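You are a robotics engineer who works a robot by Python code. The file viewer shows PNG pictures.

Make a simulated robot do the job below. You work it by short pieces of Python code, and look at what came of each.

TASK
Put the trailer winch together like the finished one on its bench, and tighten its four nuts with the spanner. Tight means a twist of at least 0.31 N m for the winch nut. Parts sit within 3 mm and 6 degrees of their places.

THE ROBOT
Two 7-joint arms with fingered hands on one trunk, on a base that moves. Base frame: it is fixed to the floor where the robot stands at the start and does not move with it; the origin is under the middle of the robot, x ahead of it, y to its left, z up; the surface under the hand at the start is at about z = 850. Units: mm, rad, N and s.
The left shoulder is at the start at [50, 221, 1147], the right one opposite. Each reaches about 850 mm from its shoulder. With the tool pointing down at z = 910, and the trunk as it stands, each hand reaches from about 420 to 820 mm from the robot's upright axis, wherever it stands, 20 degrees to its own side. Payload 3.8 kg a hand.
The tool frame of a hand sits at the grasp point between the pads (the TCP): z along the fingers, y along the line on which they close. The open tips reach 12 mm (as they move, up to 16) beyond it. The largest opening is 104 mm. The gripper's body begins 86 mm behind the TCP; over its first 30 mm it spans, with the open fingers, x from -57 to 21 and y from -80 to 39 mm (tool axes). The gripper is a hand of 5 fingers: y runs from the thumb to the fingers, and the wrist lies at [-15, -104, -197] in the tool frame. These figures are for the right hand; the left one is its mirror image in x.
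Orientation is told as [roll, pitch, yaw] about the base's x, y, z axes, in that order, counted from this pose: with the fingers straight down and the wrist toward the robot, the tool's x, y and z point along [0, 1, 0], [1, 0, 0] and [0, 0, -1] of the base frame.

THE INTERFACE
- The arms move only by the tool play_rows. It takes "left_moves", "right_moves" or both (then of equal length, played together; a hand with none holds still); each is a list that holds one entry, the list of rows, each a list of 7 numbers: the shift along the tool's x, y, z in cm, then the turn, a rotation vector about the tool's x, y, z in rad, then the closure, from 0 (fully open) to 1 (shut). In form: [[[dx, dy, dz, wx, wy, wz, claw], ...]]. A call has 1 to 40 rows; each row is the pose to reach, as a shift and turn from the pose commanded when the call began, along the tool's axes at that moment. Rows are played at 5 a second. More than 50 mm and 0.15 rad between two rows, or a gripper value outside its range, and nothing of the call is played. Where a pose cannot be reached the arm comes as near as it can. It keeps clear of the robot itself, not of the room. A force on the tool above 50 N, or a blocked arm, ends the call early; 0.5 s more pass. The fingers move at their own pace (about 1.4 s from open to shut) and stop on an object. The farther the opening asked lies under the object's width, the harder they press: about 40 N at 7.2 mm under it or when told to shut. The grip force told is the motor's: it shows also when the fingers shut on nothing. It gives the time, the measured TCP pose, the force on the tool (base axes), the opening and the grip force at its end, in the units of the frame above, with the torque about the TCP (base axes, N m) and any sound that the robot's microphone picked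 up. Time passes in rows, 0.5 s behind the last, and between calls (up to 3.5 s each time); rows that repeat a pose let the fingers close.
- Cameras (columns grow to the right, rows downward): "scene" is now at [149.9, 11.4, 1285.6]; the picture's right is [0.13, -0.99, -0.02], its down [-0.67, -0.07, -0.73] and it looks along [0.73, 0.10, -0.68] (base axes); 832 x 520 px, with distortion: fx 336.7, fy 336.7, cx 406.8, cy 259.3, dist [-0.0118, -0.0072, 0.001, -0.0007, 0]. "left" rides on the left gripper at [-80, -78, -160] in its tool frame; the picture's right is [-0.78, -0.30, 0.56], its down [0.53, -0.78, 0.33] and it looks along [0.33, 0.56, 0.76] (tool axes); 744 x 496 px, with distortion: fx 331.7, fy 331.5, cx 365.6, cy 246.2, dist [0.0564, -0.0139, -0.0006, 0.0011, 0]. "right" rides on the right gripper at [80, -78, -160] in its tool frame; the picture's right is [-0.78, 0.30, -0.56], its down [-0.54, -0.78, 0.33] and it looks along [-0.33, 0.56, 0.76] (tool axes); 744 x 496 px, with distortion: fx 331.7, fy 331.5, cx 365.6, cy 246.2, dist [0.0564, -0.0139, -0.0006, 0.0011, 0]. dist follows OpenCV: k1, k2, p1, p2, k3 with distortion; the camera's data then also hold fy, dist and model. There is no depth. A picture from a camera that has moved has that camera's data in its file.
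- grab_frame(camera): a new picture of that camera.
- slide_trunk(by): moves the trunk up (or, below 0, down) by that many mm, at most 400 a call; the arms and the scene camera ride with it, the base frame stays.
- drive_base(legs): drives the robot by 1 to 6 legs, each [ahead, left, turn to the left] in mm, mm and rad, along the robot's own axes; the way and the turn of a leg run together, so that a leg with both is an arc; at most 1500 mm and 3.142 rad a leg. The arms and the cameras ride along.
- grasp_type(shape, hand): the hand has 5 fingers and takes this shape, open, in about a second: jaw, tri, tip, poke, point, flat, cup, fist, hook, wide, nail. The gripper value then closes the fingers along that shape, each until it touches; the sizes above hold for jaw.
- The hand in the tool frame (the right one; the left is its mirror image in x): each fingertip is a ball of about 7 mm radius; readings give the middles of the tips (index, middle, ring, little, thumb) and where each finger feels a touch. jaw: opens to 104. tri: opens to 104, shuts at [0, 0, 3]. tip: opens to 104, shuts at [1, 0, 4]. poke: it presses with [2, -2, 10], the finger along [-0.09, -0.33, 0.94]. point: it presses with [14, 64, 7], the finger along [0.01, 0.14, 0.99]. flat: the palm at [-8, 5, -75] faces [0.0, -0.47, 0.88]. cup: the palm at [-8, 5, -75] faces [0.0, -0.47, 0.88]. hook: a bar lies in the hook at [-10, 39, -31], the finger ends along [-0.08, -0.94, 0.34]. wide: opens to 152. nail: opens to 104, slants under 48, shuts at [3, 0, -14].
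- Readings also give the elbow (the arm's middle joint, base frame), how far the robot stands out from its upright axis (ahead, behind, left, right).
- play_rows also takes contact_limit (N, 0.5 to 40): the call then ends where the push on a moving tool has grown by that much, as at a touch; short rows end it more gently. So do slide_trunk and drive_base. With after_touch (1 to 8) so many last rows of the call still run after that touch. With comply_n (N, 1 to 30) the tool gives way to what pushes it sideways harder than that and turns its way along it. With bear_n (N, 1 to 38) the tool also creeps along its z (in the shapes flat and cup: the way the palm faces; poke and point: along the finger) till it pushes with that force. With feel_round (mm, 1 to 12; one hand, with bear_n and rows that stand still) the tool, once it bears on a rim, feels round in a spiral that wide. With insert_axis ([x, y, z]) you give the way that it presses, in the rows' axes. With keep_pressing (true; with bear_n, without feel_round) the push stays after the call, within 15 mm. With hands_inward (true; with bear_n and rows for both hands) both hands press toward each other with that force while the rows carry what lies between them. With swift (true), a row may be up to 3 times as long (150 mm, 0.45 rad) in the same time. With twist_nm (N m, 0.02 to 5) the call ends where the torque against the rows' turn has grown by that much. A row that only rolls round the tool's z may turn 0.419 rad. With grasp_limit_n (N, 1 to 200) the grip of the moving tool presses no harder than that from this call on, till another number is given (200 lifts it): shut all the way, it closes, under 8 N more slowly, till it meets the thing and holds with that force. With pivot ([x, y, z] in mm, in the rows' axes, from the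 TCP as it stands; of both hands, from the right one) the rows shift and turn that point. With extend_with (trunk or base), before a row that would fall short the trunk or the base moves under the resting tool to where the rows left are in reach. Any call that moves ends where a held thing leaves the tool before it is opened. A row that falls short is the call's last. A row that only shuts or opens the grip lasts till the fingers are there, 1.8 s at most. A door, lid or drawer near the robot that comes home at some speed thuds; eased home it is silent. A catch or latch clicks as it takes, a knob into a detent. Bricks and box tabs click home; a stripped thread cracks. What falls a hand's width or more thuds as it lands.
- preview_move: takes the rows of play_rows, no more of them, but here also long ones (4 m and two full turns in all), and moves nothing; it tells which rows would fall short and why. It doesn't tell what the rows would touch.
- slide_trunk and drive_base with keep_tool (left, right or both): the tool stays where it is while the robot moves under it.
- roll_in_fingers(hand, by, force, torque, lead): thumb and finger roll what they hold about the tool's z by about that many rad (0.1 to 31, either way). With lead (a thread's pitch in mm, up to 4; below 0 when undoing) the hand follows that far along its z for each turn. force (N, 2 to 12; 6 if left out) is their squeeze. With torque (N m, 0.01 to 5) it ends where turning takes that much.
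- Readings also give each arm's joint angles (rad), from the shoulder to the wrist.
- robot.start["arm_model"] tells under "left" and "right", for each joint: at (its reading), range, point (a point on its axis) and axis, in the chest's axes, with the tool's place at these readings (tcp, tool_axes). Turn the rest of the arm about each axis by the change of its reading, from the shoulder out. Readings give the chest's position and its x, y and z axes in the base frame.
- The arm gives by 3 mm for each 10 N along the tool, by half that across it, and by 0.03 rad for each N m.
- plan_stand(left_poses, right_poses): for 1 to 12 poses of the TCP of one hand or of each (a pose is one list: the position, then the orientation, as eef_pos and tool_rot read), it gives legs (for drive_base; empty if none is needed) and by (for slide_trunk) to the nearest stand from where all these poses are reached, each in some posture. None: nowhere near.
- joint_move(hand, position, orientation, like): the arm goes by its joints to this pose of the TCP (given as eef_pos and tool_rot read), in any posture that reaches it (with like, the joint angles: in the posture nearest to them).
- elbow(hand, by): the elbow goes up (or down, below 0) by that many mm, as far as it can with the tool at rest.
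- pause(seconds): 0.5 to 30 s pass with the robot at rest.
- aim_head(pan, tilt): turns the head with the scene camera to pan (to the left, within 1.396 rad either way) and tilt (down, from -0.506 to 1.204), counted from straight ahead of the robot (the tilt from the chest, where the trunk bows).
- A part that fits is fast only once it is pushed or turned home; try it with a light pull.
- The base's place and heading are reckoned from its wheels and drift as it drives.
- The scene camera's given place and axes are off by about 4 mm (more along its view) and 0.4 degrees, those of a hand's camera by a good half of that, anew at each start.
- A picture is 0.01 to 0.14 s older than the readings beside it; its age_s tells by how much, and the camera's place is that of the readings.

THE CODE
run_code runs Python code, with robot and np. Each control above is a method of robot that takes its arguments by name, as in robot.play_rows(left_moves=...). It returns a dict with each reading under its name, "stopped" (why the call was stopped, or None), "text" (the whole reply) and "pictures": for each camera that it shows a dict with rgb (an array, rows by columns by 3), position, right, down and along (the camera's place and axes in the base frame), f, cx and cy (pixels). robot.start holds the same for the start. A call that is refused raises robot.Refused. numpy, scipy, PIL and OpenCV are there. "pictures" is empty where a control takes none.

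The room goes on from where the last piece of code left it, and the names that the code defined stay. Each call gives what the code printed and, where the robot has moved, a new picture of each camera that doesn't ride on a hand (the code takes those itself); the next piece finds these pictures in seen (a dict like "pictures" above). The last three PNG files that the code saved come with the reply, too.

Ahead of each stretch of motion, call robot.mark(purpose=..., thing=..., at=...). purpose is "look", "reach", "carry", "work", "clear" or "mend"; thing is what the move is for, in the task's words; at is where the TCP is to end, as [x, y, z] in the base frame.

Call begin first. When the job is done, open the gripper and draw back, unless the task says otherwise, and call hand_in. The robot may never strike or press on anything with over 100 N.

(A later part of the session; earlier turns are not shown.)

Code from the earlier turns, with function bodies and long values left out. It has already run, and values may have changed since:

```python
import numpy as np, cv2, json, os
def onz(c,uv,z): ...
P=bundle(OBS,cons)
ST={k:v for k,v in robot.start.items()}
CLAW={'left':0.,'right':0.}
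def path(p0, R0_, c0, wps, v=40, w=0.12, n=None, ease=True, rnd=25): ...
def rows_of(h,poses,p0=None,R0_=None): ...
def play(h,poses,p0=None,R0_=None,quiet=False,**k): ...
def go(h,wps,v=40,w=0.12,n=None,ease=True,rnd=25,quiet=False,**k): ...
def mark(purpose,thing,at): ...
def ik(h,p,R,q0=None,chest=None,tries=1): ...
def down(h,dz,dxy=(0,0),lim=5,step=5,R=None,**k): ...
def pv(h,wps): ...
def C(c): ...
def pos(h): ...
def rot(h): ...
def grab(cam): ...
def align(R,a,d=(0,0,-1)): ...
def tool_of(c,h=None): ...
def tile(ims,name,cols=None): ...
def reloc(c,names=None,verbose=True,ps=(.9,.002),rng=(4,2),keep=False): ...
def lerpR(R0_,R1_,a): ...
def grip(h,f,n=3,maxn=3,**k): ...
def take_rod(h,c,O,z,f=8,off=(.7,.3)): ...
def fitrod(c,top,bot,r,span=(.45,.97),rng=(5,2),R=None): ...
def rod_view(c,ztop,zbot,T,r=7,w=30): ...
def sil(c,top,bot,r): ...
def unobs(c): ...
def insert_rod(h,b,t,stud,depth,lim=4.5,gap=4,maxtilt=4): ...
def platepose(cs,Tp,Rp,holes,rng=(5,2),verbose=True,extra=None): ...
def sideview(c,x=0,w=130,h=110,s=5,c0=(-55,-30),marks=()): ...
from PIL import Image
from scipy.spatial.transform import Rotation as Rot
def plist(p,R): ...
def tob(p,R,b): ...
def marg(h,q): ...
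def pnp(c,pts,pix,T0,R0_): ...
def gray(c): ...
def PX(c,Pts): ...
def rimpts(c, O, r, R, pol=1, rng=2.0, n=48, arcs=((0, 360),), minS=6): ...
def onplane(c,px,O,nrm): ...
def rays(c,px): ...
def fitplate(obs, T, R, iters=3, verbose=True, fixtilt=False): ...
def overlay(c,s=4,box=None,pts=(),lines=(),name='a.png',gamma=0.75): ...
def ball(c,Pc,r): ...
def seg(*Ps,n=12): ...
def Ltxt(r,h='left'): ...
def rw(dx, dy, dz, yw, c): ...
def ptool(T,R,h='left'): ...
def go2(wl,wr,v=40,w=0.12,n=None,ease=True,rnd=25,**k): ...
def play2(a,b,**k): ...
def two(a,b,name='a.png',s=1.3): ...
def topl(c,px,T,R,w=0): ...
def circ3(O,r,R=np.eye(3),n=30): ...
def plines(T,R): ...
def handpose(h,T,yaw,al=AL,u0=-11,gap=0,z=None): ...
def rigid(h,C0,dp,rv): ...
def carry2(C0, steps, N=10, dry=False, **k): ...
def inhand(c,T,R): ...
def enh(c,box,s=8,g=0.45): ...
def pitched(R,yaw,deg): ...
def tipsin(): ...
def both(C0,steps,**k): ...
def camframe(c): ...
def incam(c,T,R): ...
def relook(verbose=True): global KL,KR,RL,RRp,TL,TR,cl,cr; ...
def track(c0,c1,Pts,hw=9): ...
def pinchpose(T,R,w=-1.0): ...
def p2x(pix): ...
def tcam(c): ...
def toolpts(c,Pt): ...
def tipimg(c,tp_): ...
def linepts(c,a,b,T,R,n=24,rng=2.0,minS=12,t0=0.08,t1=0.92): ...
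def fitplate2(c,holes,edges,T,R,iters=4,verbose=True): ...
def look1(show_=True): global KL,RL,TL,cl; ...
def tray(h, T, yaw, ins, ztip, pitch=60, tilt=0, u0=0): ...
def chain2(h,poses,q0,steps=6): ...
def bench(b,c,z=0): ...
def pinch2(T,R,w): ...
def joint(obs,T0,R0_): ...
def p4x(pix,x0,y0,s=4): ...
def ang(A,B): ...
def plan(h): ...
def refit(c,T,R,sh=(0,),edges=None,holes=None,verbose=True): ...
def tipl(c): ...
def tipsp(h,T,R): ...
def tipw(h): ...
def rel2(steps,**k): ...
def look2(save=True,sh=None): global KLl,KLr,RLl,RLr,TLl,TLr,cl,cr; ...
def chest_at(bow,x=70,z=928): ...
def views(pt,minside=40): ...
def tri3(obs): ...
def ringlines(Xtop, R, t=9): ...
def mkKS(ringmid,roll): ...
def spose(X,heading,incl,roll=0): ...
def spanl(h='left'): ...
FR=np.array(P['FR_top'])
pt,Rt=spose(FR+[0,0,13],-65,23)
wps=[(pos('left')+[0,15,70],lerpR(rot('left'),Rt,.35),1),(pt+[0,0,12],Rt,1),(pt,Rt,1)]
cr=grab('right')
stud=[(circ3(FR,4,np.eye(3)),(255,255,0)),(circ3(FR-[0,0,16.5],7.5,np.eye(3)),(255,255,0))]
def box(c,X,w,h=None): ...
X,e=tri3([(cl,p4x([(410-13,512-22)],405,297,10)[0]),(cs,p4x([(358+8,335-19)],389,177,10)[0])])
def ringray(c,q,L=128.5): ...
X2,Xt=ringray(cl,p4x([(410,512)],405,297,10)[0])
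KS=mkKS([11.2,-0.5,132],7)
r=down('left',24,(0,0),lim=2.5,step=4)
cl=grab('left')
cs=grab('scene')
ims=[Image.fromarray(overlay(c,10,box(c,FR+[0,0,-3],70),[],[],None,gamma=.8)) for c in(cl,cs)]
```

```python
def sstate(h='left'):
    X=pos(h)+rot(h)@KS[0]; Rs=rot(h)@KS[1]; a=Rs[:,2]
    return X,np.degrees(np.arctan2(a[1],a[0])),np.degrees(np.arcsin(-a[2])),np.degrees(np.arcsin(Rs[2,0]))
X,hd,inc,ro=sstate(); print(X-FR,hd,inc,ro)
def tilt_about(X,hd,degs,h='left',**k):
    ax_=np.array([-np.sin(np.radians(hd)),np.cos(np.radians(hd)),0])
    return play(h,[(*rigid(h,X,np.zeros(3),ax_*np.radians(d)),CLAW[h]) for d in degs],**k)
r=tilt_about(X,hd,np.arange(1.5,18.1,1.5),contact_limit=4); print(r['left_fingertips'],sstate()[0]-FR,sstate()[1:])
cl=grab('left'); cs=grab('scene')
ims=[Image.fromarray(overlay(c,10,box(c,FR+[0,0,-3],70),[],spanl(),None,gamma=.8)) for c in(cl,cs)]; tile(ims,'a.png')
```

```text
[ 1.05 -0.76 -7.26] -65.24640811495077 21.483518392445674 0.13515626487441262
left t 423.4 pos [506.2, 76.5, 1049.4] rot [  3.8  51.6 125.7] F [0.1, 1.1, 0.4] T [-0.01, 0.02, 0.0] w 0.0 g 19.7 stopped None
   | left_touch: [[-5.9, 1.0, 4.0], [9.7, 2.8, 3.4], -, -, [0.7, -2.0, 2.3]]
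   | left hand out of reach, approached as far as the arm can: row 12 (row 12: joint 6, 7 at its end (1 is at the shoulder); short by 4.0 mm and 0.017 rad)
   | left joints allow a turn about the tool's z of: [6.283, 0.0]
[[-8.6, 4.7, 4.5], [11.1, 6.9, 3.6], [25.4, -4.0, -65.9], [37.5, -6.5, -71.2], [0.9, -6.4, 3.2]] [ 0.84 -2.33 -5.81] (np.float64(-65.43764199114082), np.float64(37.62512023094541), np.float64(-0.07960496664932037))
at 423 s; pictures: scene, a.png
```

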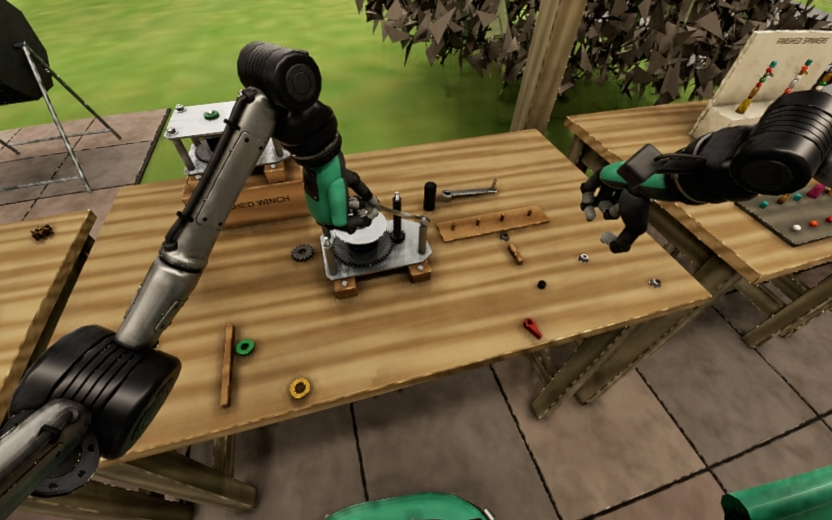

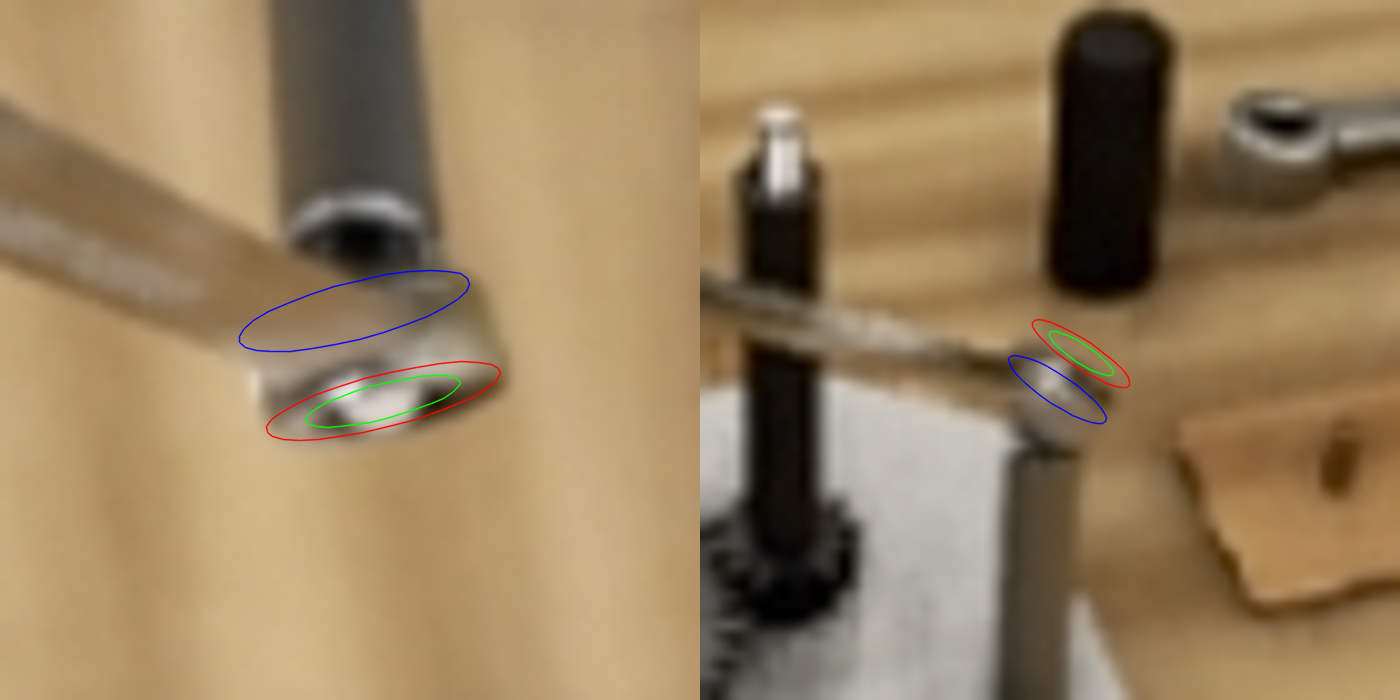

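```python
print(ST['left_joint angles'])
X,hd,inc,ro=sstate()
for dz in(0,60,120):
    ch=(np.array(ST['chest position'])+[0,0,dz],np.array(ST['chest axes']).T)
    for i in(38,45,52):
        e,q=ik('left',*spose(X,hd,i),chest=ch); print(dz,i,round(e,1),q.round(2))
for h2 in(-50,-35,-20):
    e,q=ik('left',*spose(X,h2,50)); print('heading',h2,round(e,1),q.round(2))
for h2 in(-80,-95):
    e,q=ik('left',*spose(X,h2,50)); print('heading',h2,round(e,1),q.round(2))
```

```text
[0.887, 0.108, -0.606, 1.66, 0.757, -2.0, 3.019]
0 38 2.3 [ 0.88  0.09 -0.59  1.65  0.73 -2.01  3.  ]
0 45 19.9 [ 1.05  0.08 -0.71  1.46  0.82 -2.01  3.  ]
0 52 28.9 [ 1.26  0.03 -0.86  1.22  0.95 -2.01  3.  ]
60 38 0.0 [ 0.69 -0.01 -0.5   1.64  0.49 -1.97  2.84]
60 45 0.0 [ 0.88  0.03 -0.65  1.51  0.63 -2.01  2.97]
60 52 10.4 [ 1.05  0.   -0.79  1.31  0.74 -2.01  3.  ]
120 38 0.0 [ 0.59 -0.01 -0.5   1.59  0.41 -1.84  2.77]
120 45 0.0 [ 0.7  -0.08 -0.53  1.47  0.36 -1.94  2.8 ]
120 52 0.0 [ 0.83 -0.12 -0.61  1.32  0.39 -2.01  2.85]
heading -50 77.3 [ 0.92 -0.3  -0.44  1.27  0.21 -2.01  3.  ]
heading -35 98.1 [ 0.63 -0.4  -0.37  1.58 -0.12 -2.01  3.  ]
heading -20 146.4 [ 0.47 -0.4  -0.37  1.77 -0.23 -2.01  3.  ]
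heading -80 0.0 [ 1.49  0.22 -1.24  1.27  1.37 -1.78  2.9 ]
heading -95 0.0 [ 1.54  0.16 -1.29  1.08  1.4  -1.74  2.52]
at 423 s; pictures: none, as the robot has not moved
```

```python
X0=FR+np.array([1.0,-1.2,-7.8])
poses=[(*spose(X+(X0-X)*t,hd+(-88-hd)*t,inc-3*np.sin(np.pi*t*.8)),1) for t in np.linspace(0,1,8)[1:]]
r=play('left',poses,contact_limit=5); print(sstate()[0]-FR,sstate()[1:])
cl=grab('left'); cs=grab('scene')
ims=[Image.fromarray(overlay(c,10,box(c,FR+[0,0,-3],70),[],spanl(),None,gamma=.8)) for c in(cl,cs)]; tile(ims,'a.png')
```

```text
left t 425.6 pos [546.2, 90.9, 1042.5] rot [  5.1  53.2 104.2] F [-0.3, 1.9, 1.9] T [0.03, 0.03, -0.02] w 0.0 g 20.7 stopped None
   | left_touch: [[-7.2, 0.1, 3.8], [9.1, 2.4, 2.9], -, -, [0.1, -2.2, 2.2]]
   | left joints allow a turn about the tool's z of: [2.094, -0.698]
[ 0.42  0.14 -9.61] (np.float64(-88.31948226477623), np.float64(35.94635560690143), np.float64(0.39414555224567493))
at 426 s; pictures: scene, a.png
```

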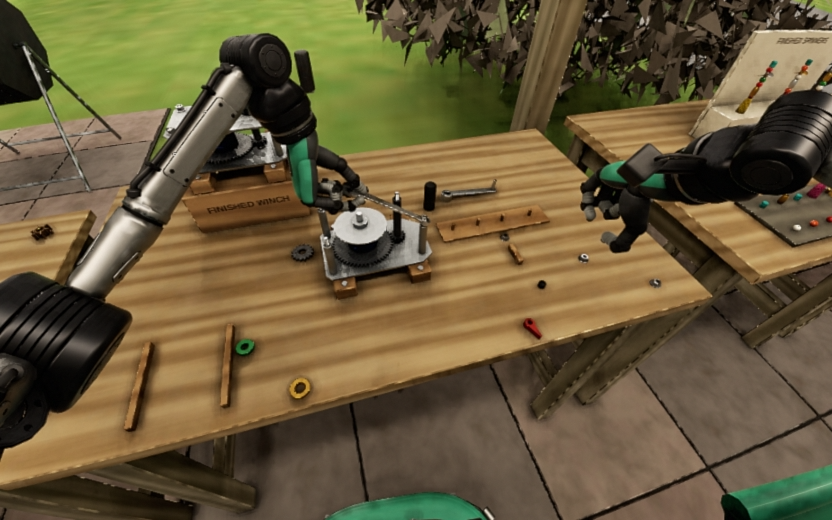

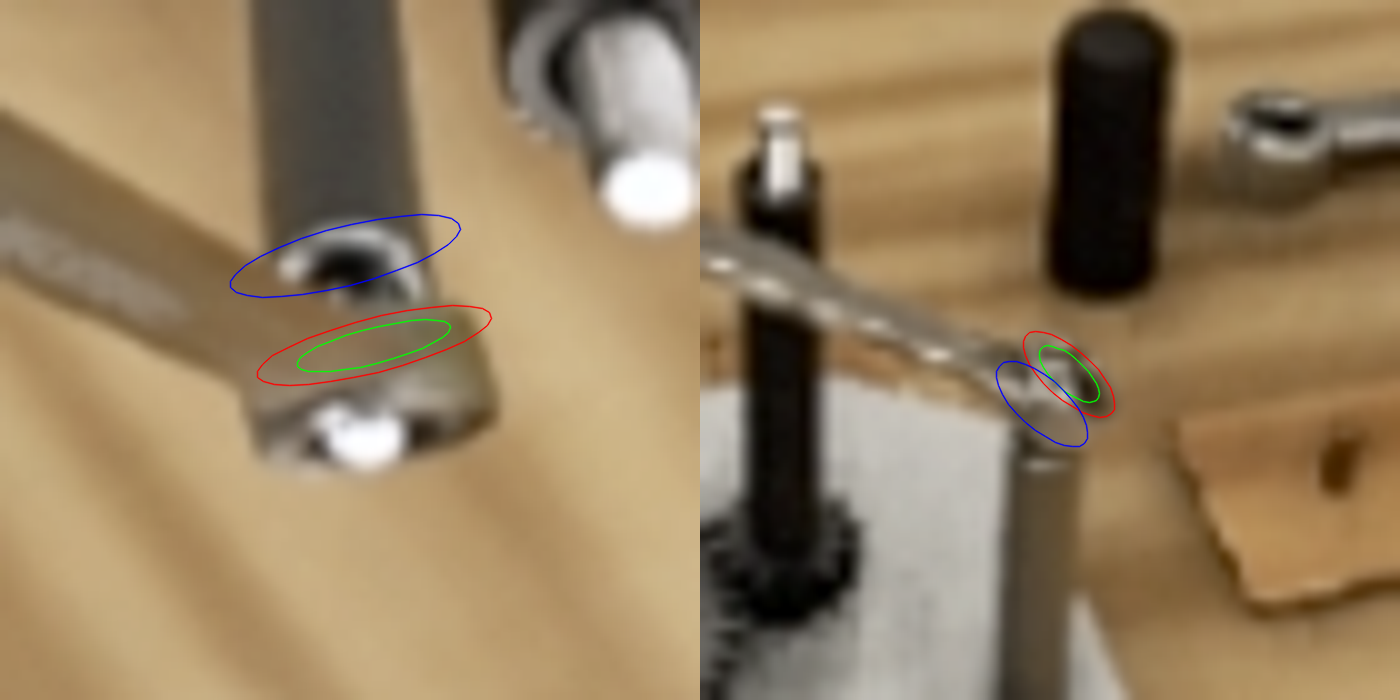

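```python
bx=box(cl,FR+[0,0,-3],70)
def setKS(c,q,roll=7):
    global KS
    X,Xt=ringray(c,q,128.3); a=Xt-[0,0,4.]; a/=np.linalg.norm(a); K=mkKS(Xt,roll); KS=mkKS(Xt+K[1][:,1]*4,roll); print('KS',KS[0].round(1))
setKS(cl,p4x([(378,432)],bx[0],bx[1],10)[0])
X,hd,inc,ro=sstate(); print(X-FR,hd,inc)
print(onz(cl,p4x([(365,440)],bx[0],bx[1],10)[0],FR[2])-FR)
X1=X+np.array([0,0.5,-7.5])
poses=[(*spose(X+np.array([0,0.5,0])*t,hd,inc+(20-inc)*t),1) for t in (.15,.4,.7,1)]+[(*spose(X+(X1-X)*t,hd,20),1) for t in (.4,.8,1,1)]
r=play('left',poses,contact_limit=5); print(sstate()[0]-FR,sstate()[1:])
def look_stud():
    global cl,cs
    cl=grab('left'); cs=grab('scene')
    ims=[Image.fromarray(overlay(c,10,box(c,FR+[0,0,-3],70),[],spanl(),None,gamma=.8)) for c in(cl,cs)]; tile(ims,'a.png')
look_stud()
```

```text
KS [ 13.3  -6.1 131.5]
[-0.89 -3.11 -4.72] -89.06991375979943 33.3341298831438
[-2.43 -6.14  0.  ]
left t 427.9 pos [546.4, 106.9, 1007.5] rot [ 10.5  66.3 108.6] F [-0.6, 4.9, 2.0] T [-0.06, 0.0, 0.06] w 0.0 g 19.8 stopped None
   | left_touch: [[-6.8, 0.2, 3.7], [8.4, 2.9, 2.9], -, -, [0.0, -3.6, 3.5]]
   | left joints allow a turn about the tool's z of: [1.92, -1.396]
[ -0.36  -0.97 -12.21] (np.float64(-89.0276210295616), np.float64(19.967539842468597), np.float64(0.0058619263091355634))
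at 428 s; pictures: scene, a.png
```

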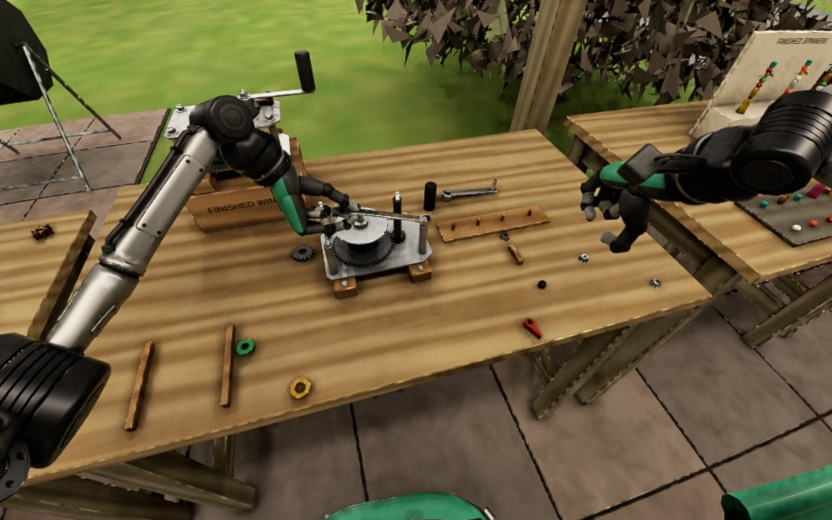

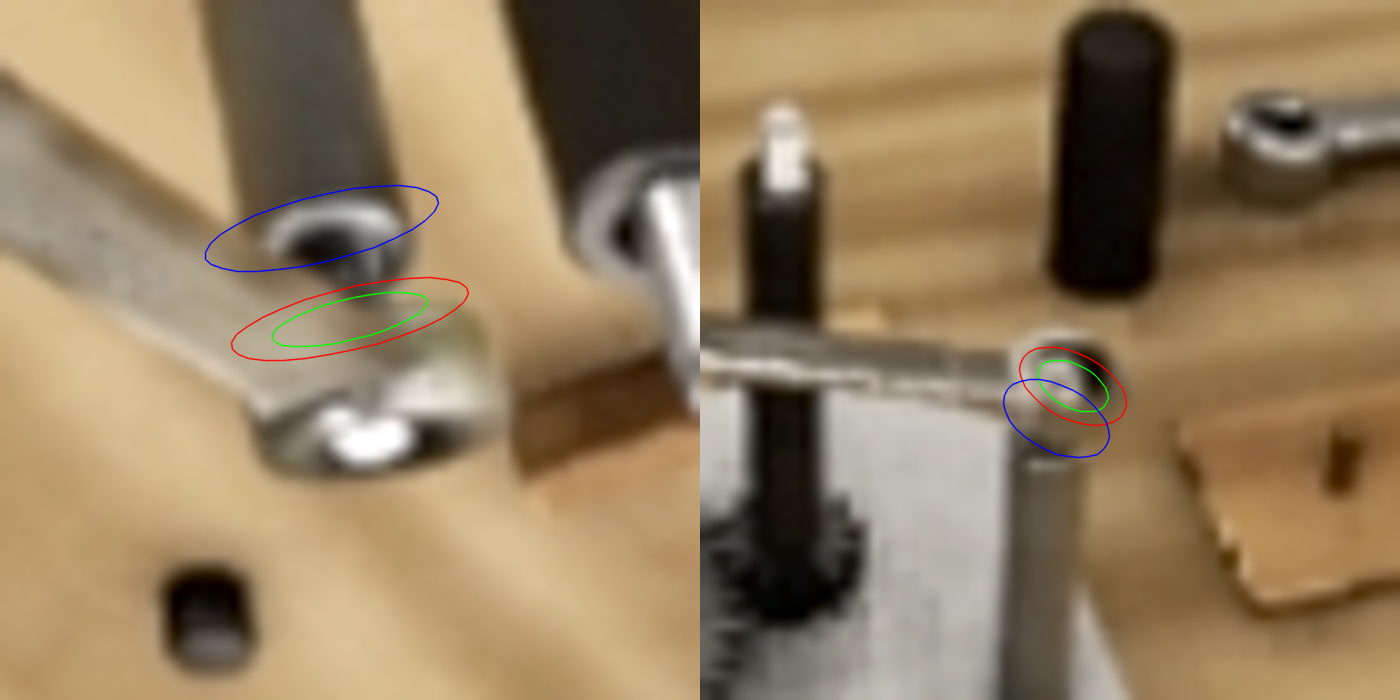

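```python
p=pos('left');R=rot('left')
r=play('left',[(p+[0,d,0],R,1) for d in (1,2,2.6,2.6,2.6)]); print(sstate()[0]-FR,sstate()[1:])
look_stud()
```

```text
left t 429.4 pos [546.7, 106.4, 1007.4] rot [ 10.5  66.2 108.5] F [0.6, -0.5, -0.7] T [0.01, -0.01, 0.01] w 0.0 g 19.5 stopped None
   | left_mean force: [-0.63, 0.34, 0.0]
   | left_touch: [[-5.9, 0.7, 4.2], [9.5, 2.0, 3.3], -, -, [1.9, -2.9, 2.4]]
   | right_mean force: [-0.06, 0.09, 0.1]
   | left joints allow a turn about the tool's z of: [1.92, -1.396]
[ -0.34  -1.39 -12.55] (np.float64(-89.15482457668094), np.float64(20.076779989568937), np.float64(0.0404552967726688))
at 429 s; pictures: scene, a.png
```

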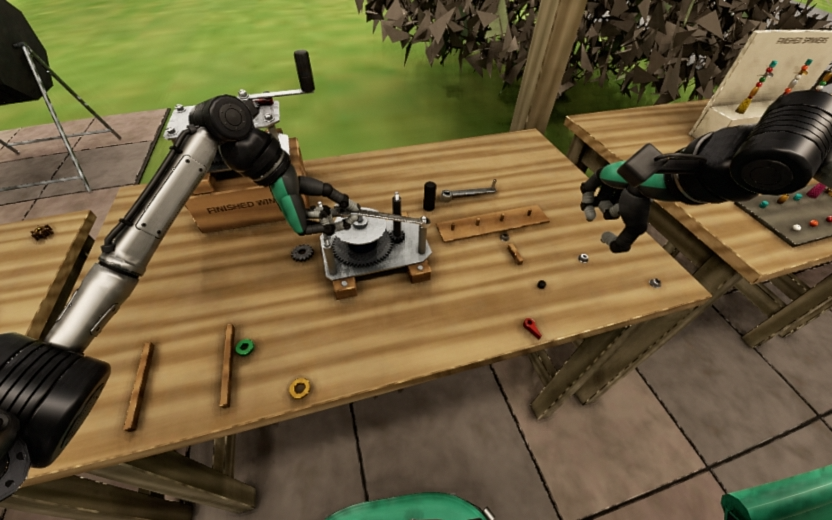

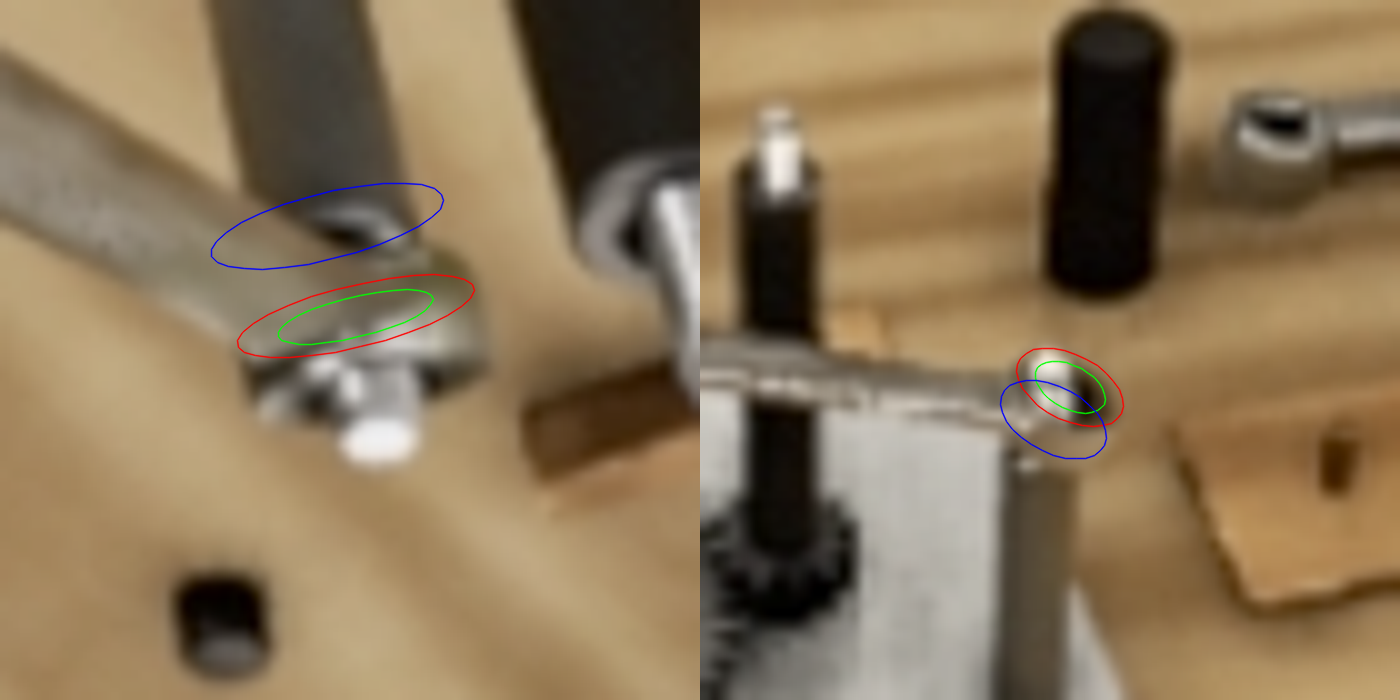

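```python
bx=box(cl,FR+[0,0,-3],70); setKS(cl,p4x([(365,378)],bx[0],bx[1],10)[0])
X,hd,inc,ro=sstate(); print(X-FR,hd,inc)
r=tilt_about(X,hd,np.arange(2,22.1,2),contact_limit=4); print(r['left_fingertips'],sstate()[0]-FR,sstate()[1:])
look_stud()
```

```text
KS [ 14.3 -10.1 131.2]
[-0.85 -2.76 -8.64] -89.40384861264832 18.229789160872784
left t 431.5 pos [546.6, 95.8, 1035.1] rot [  3.7  53.3 102.7] F [-0.5, 2.2, 0.3] T [-0.02, 0.0, -0.01] w 0.0 g 20.0 stopped stopped in row 8 (left hand): the force on the tool changed by as much as was asked; the commanded pose now lies on the row's line, as far along as the tool got
   | left_touch: [[-7.3, 1.2, 3.1], [8.5, 2.2, 3.1], -, -, [-0.1, -3.1, 2.8]]
   | left joints allow a turn about the tool's z of: [2.094, -0.698]
   | stopped in row 8 (left hand): the force on the tool changed by as much as was asked; the commanded pose now lies on the row's line, as far along as the tool got
[[-8.0, 4.2, 4.3], [9.7, 6.8, 2.9], [25.4, -4.0, -65.9], [37.5, -6.5, -71.2], [1.0, -7.8, 3.0]] [-0.79 -0.35 -8.75] (np.float64(-89.25100110030569), np.float64(31.552788651219096), np.float64(0.09788706100578543))
at 431 s; pictures: scene, a.png
```

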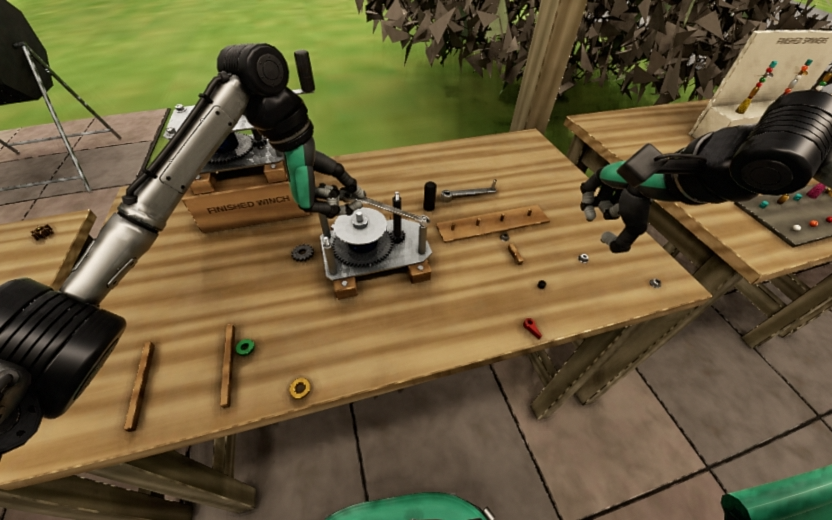

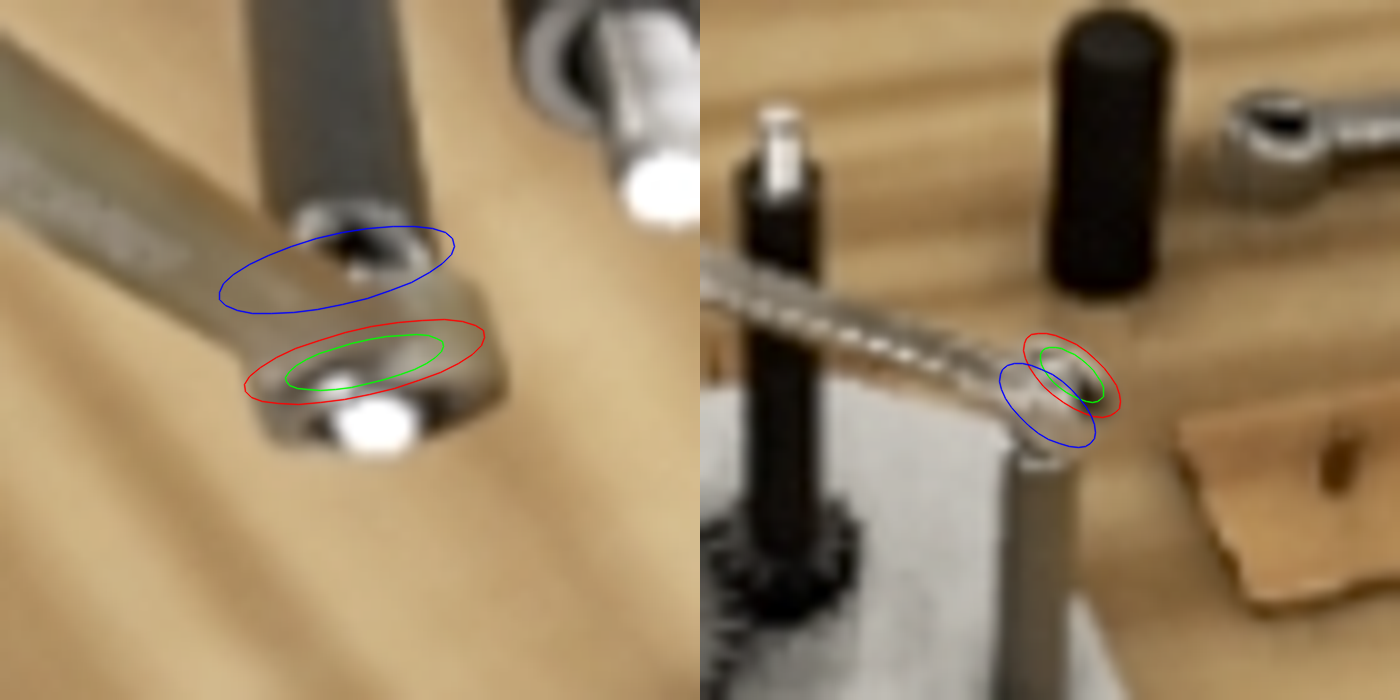

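```python
bx=box(cl,FR+[0,0,-3],70); setKS(cl,p4x([(385,407)],bx[0],bx[1],10)[0])
X,hd,inc,ro=sstate(); print(X-FR,hd,inc)
ax_=np.array([-np.sin(np.radians(hd)),np.cos(np.radians(hd)),0])
poses=[(*rigid('left',X,np.array([0,0.8,0])*min(1,d/2),ax_*np.radians(d)),1) for d in (1,2,3,4,5,6,7,8,8)]
r=play('left',poses,contact_limit=7); print(r['left_fingertips'],sstate()[0]-FR,sstate()[1:])
look_stud()
```

```text
KS [ 14.1 -14.2 130.8]
[-0.11 -2.37 -5.33] -88.91559689747274 29.776838495901217
left t 433.4 pos [545.6, 85.4, 1050.1] rot [  1.3  44.9 101. ] F [-0.4, 3.0, 1.5] T [-0.03, 0.02, 0.03] w 0.0 g 20.3 stopped None
   | left_touch: [[-6.7, 0.6, 3.0], [9.2, 1.2, 3.2], -, -, [0.0, -2.3, 3.2]]
   | left joints allow a turn about the tool's z of: [2.269, -0.698]
[[-8.0, 4.2, 4.3], [9.7, 6.8, 2.9], [25.4, -4.0, -65.9], [37.5, -6.5, -71.2], [1.0, -7.8, 3.0]] [-1.15 -1.64 -6.66] (np.float64(-88.81506391801294), np.float64(38.344255579895844), np.float64(-0.06318584170636085))
at 433 s; pictures: scene, a.png
```

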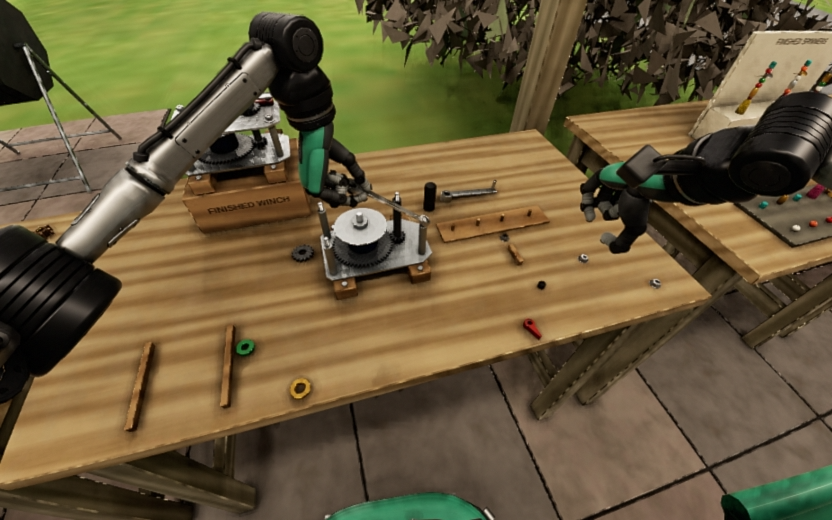

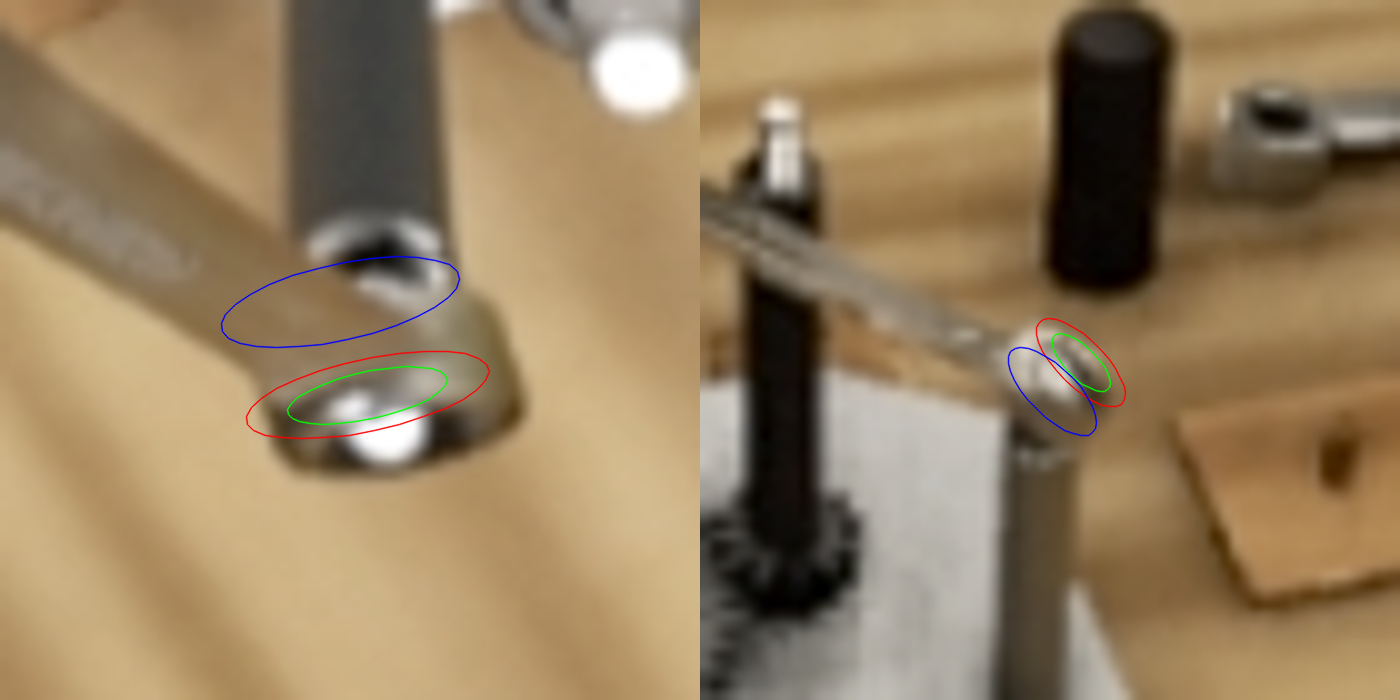

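```python
X,hd,inc,ro=sstate(); AX=np.array(P['axle_top'])
poses=[(*spose(X+np.array([0,1.2,z]),hd,i),1) for z,i in((0,35),(1,31),(4,28),(10,26),(18,24))]
p_,R_=poses[-1][:2]
KSn=KS; 
poses+=path(p_,R_,1,[(*spose([545,40,998],-82,14),1),(*spose(AX+[0,0,14],-75,6),1)],v=22,w=0.09)
print(robot.preview_move(left_moves=[rows_of('left',poses)])['text'].split('\n')[0])
r=play('left',poses); print(r['left_fingertips'])
def look_at(Xc,w=70):
    global cl,cs,bx,bs
    cl=grab('left'); cs=grab('scene'); bx=box(cl,Xc,w); bs=box(cs,Xc,w)
    ims=[Image.fromarray(overlay(c,700//w,b,[],spanl()+[(circ3(AX,6,np.eye(3)),(255,255,0))],None,gamma=.9)) for c,b in((cl,bx),(cs,bs))]; tile(ims,'a.png')
look_at(AX+[0,0,6])
```

```text
every row is in reach
left t 436.7 pos [544.5, 225.3, 1001.6] rot [ 22.3  75.7 133.1] F [-0.7, -0.6, -0.7] T [0.03, 0.0, -0.12] w 0.0 g 19.8 stopped None
   | left_touch: [[-7.2, -0.5, 4.2], [9.5, 1.2, 3.6], -, -, [0.0, -3.3, 2.1]]
   | left joints allow a turn about the tool's z of: [6.283, -1.047]
[[-9.7, 3.4, 4.5], [10.8, 5.1, 1.8], [25.4, -4.0, -65.9], [37.5, -6.5, -71.2], [-0.4, -7.8, 3.2]]
at 437 s; pictures: scene, a.png
```

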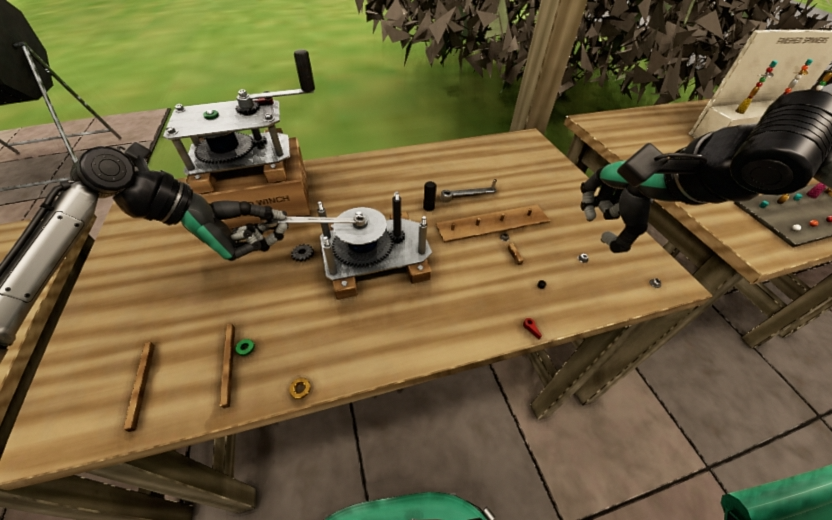

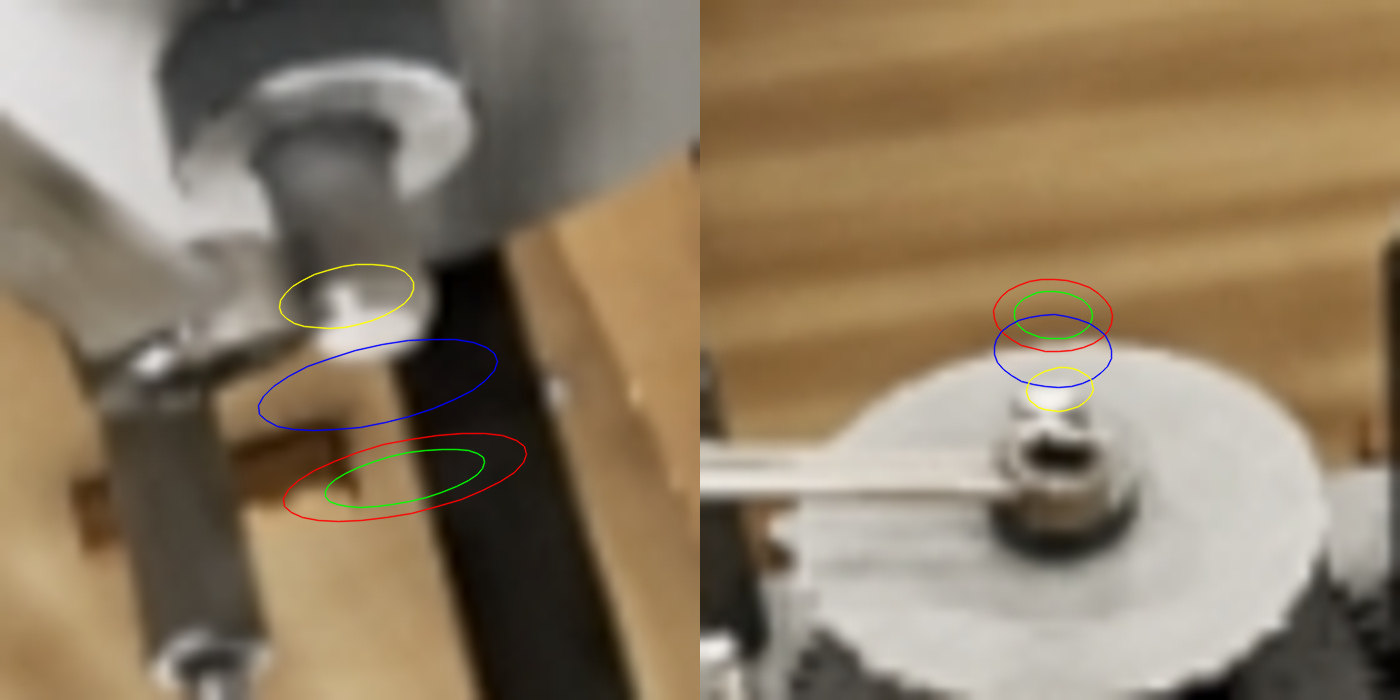

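```python
r=go('left',[(pos('left')+[2,1,8],None,1),(pos('left')+[2,1,22],None,1)],v=10); print(r['left_fingertips'])
look_at(AX+[0,0,6],100)
```

```text
left t 437.9 pos [546.4, 225.4, 1022.8] rot [ 22.2  75.6 133.5] F [-0.7, 0.1, 0.3] T [0.05, 0.0, 0.0] w 0.0 g 19.6 stopped None
   | left_touch: [[-6.7, -0.3, 3.3], [10.4, 0.7, 3.5], -, -, [-0.2, -3.9, 1.9]]
   | left joints allow a turn about the tool's z of: [6.283, -1.047]
[[-8.0, 2.5, 3.3], [11.6, 5.1, 2.7], [25.4, -4.0, -65.9], [37.5, -6.5, -71.2], [0.7, -7.5, 2.8]]
at 438 s; pictures: scene, a.png
```

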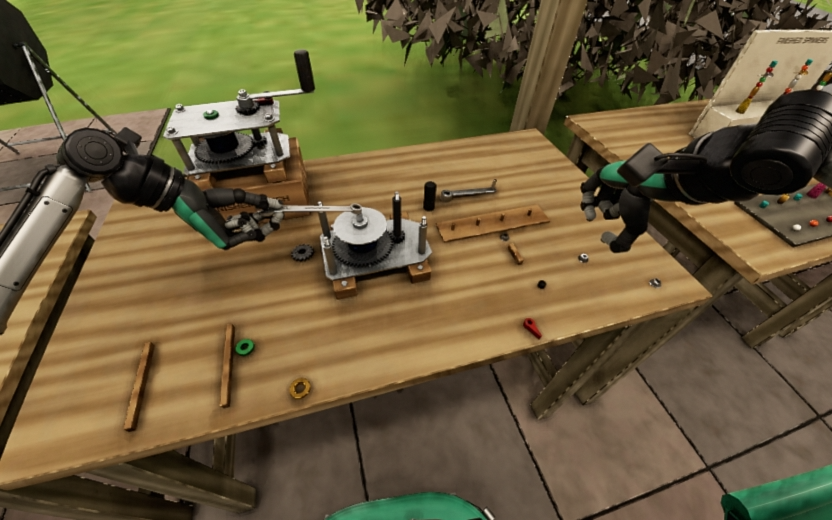

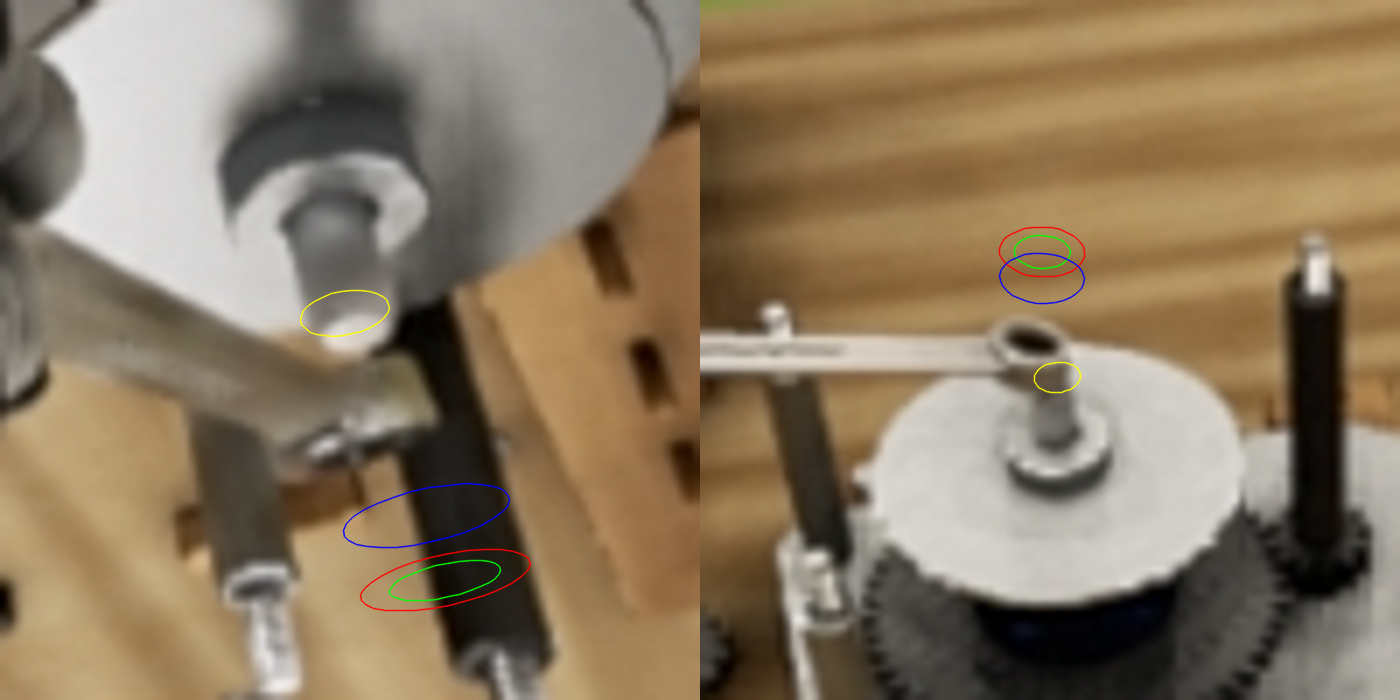

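```python
def meas(ql,qs,refs,s=7):
    ol=np.array(p4x([refs[0][1]],bx[0],bx[1],s)[0])-PX(cl,np.array([refs[0][0]]))[0]; os_=np.array(p4x([refs[1][1]],bs[0],bs[1],s)[0])-PX(cs,np.array([refs[1][0]]))[0]
    X,e=tri3([(cl,np.array(p4x([ql],bx[0],bx[1],s)[0])-ol),(cs,np.array(p4x([qs],bs[0],bs[1],s)[0])-os_)]); Xt=rot('left').T@(X-pos('left'))
    print('offs',ol.round(1),os_.round(1),'ring top',(X-AX).round(1),e,'tool',Xt.round(1),'L',np.linalg.norm(Xt-[0,0,4]).round(1)); return Xt
HUB=np.array([AX[0],AX[1],956.5])
Xt=meas((357,447),(332,341),[(AX,(360,333)),(HUB,(358,450))])
K=mkKS(Xt,9); KS=mkKS(Xt+K[1][:,1]*4,9); print(KS[0],sstate())
X,hd,inc,ro=sstate()
pt,Rt=spose(AX+[0,0,11],hd,4)
r=go('left',[(pt,Rt,1)],v=10,w=0.05); print(r['left_fingertips'])
look_at(AX+[0,0,2],70)
```

```text
offs [2.3 2.9] [-0.8  3.2] ring top [-2.8  3.7 19.3] [2.1, 2.1] tool [ 17.4   1.4 128.8] L 126.1
[ 16.74   5.39 128.89] (array([574.23, 102.08, 989.55]), np.float64(-77.51091499146504), np.float64(14.85607078255072), np.float64(-1.5228640607598007))
left t 439.4 pos [548.6, 225.5, 995.9] rot [  72.2   80.8 -177.4] F [0.3, -0.5, -0.8] T [0.03, -0.02, 0.01] w 0.0 g 19.8 stopped None
   | left_touch: [[-7.8, -0.2, 3.8], [9.8, 0.8, 2.3], -, -, [-0.2, -4.5, 2.2]]
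   | left joints allow a turn about the tool's z of: [3.84, -1.571]
[[-9.2, 3.0, 3.6], [11.6, 5.1, 2.7], [25.4, -4.0, -65.9], [37.5, -6.5, -71.2], [0.7, -7.5, 2.8]]
at 439 s; pictures: scene, a.png
```

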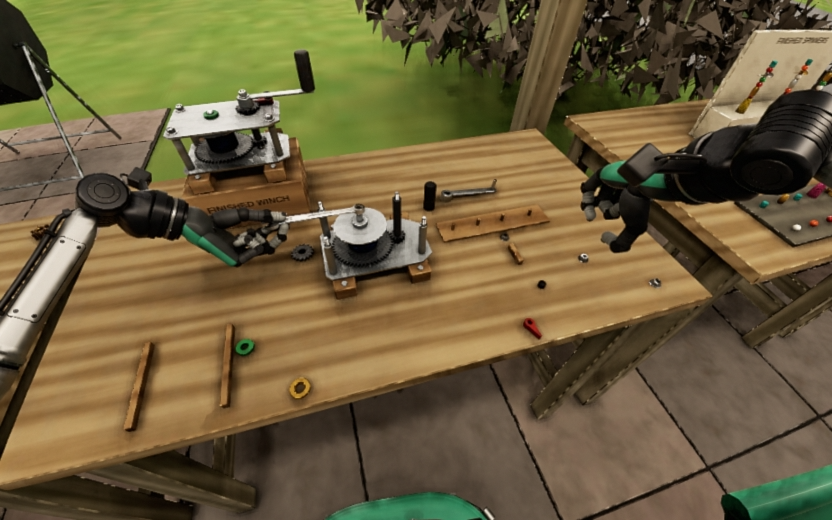

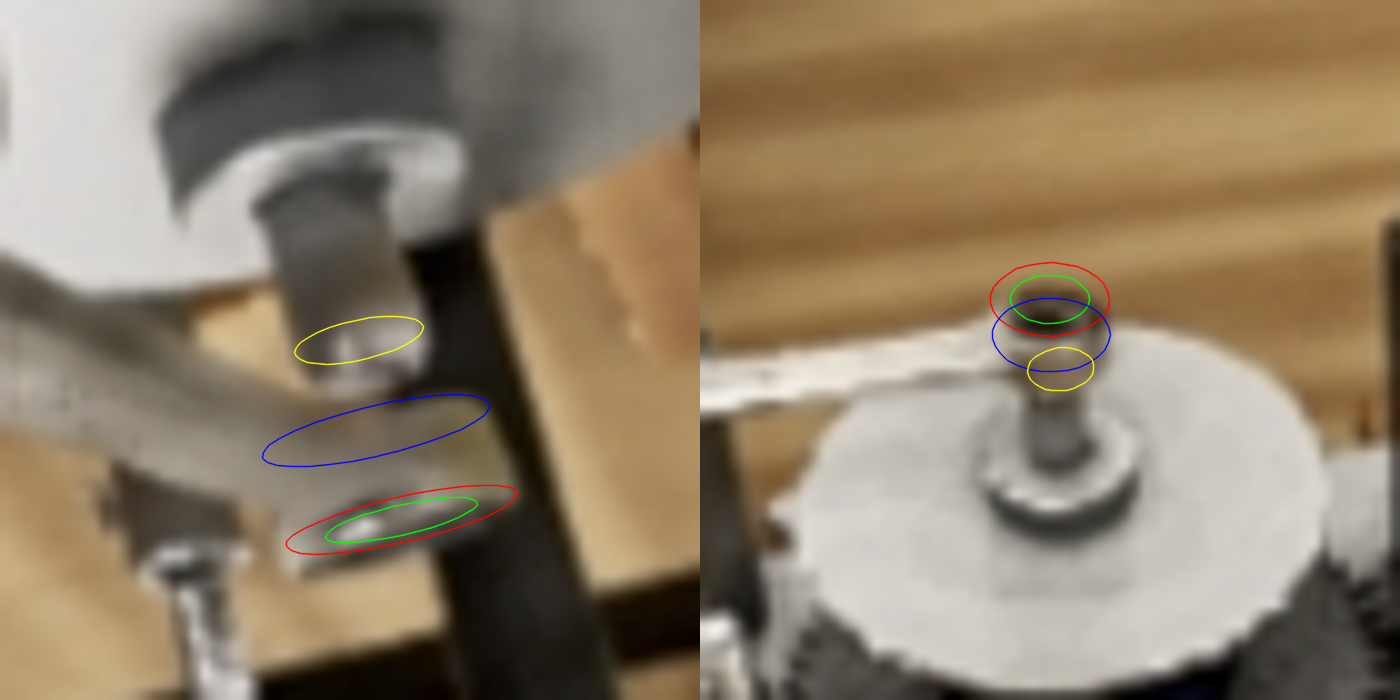

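```python
r=down('left',23,(0.9,0.2),lim=2.5,step=4); print(r['left_fingertips'],sstate()[0]-AX)
look_at(AX+[0,0,-4],70)
```

```text
left t 441.1 pos [549.4, 227.1, 970.4] rot [  72.4   80.7 -177.4] F [-0.5, 0.3, -0.1] T [0.02, 0.01, 0.01] w 0.0 g 20.0 stopped None
   | left_touch: [[-6.9, 1.2, 4.0], [9.9, 1.3, 2.9], -, -, [-0.1, -3.8, 1.7]]
   | left joints allow a turn about the tool's z of: [3.491, -1.396]
[[-9.2, 3.0, 3.6], [11.6, 5.1, 2.7], [25.4, -4.0, -65.9], [37.5, -6.5, -71.2], [0.7, -7.5, 2.8]] [  0.08   2.2  -12.78]
at 441 s; pictures: scene, a.png
```

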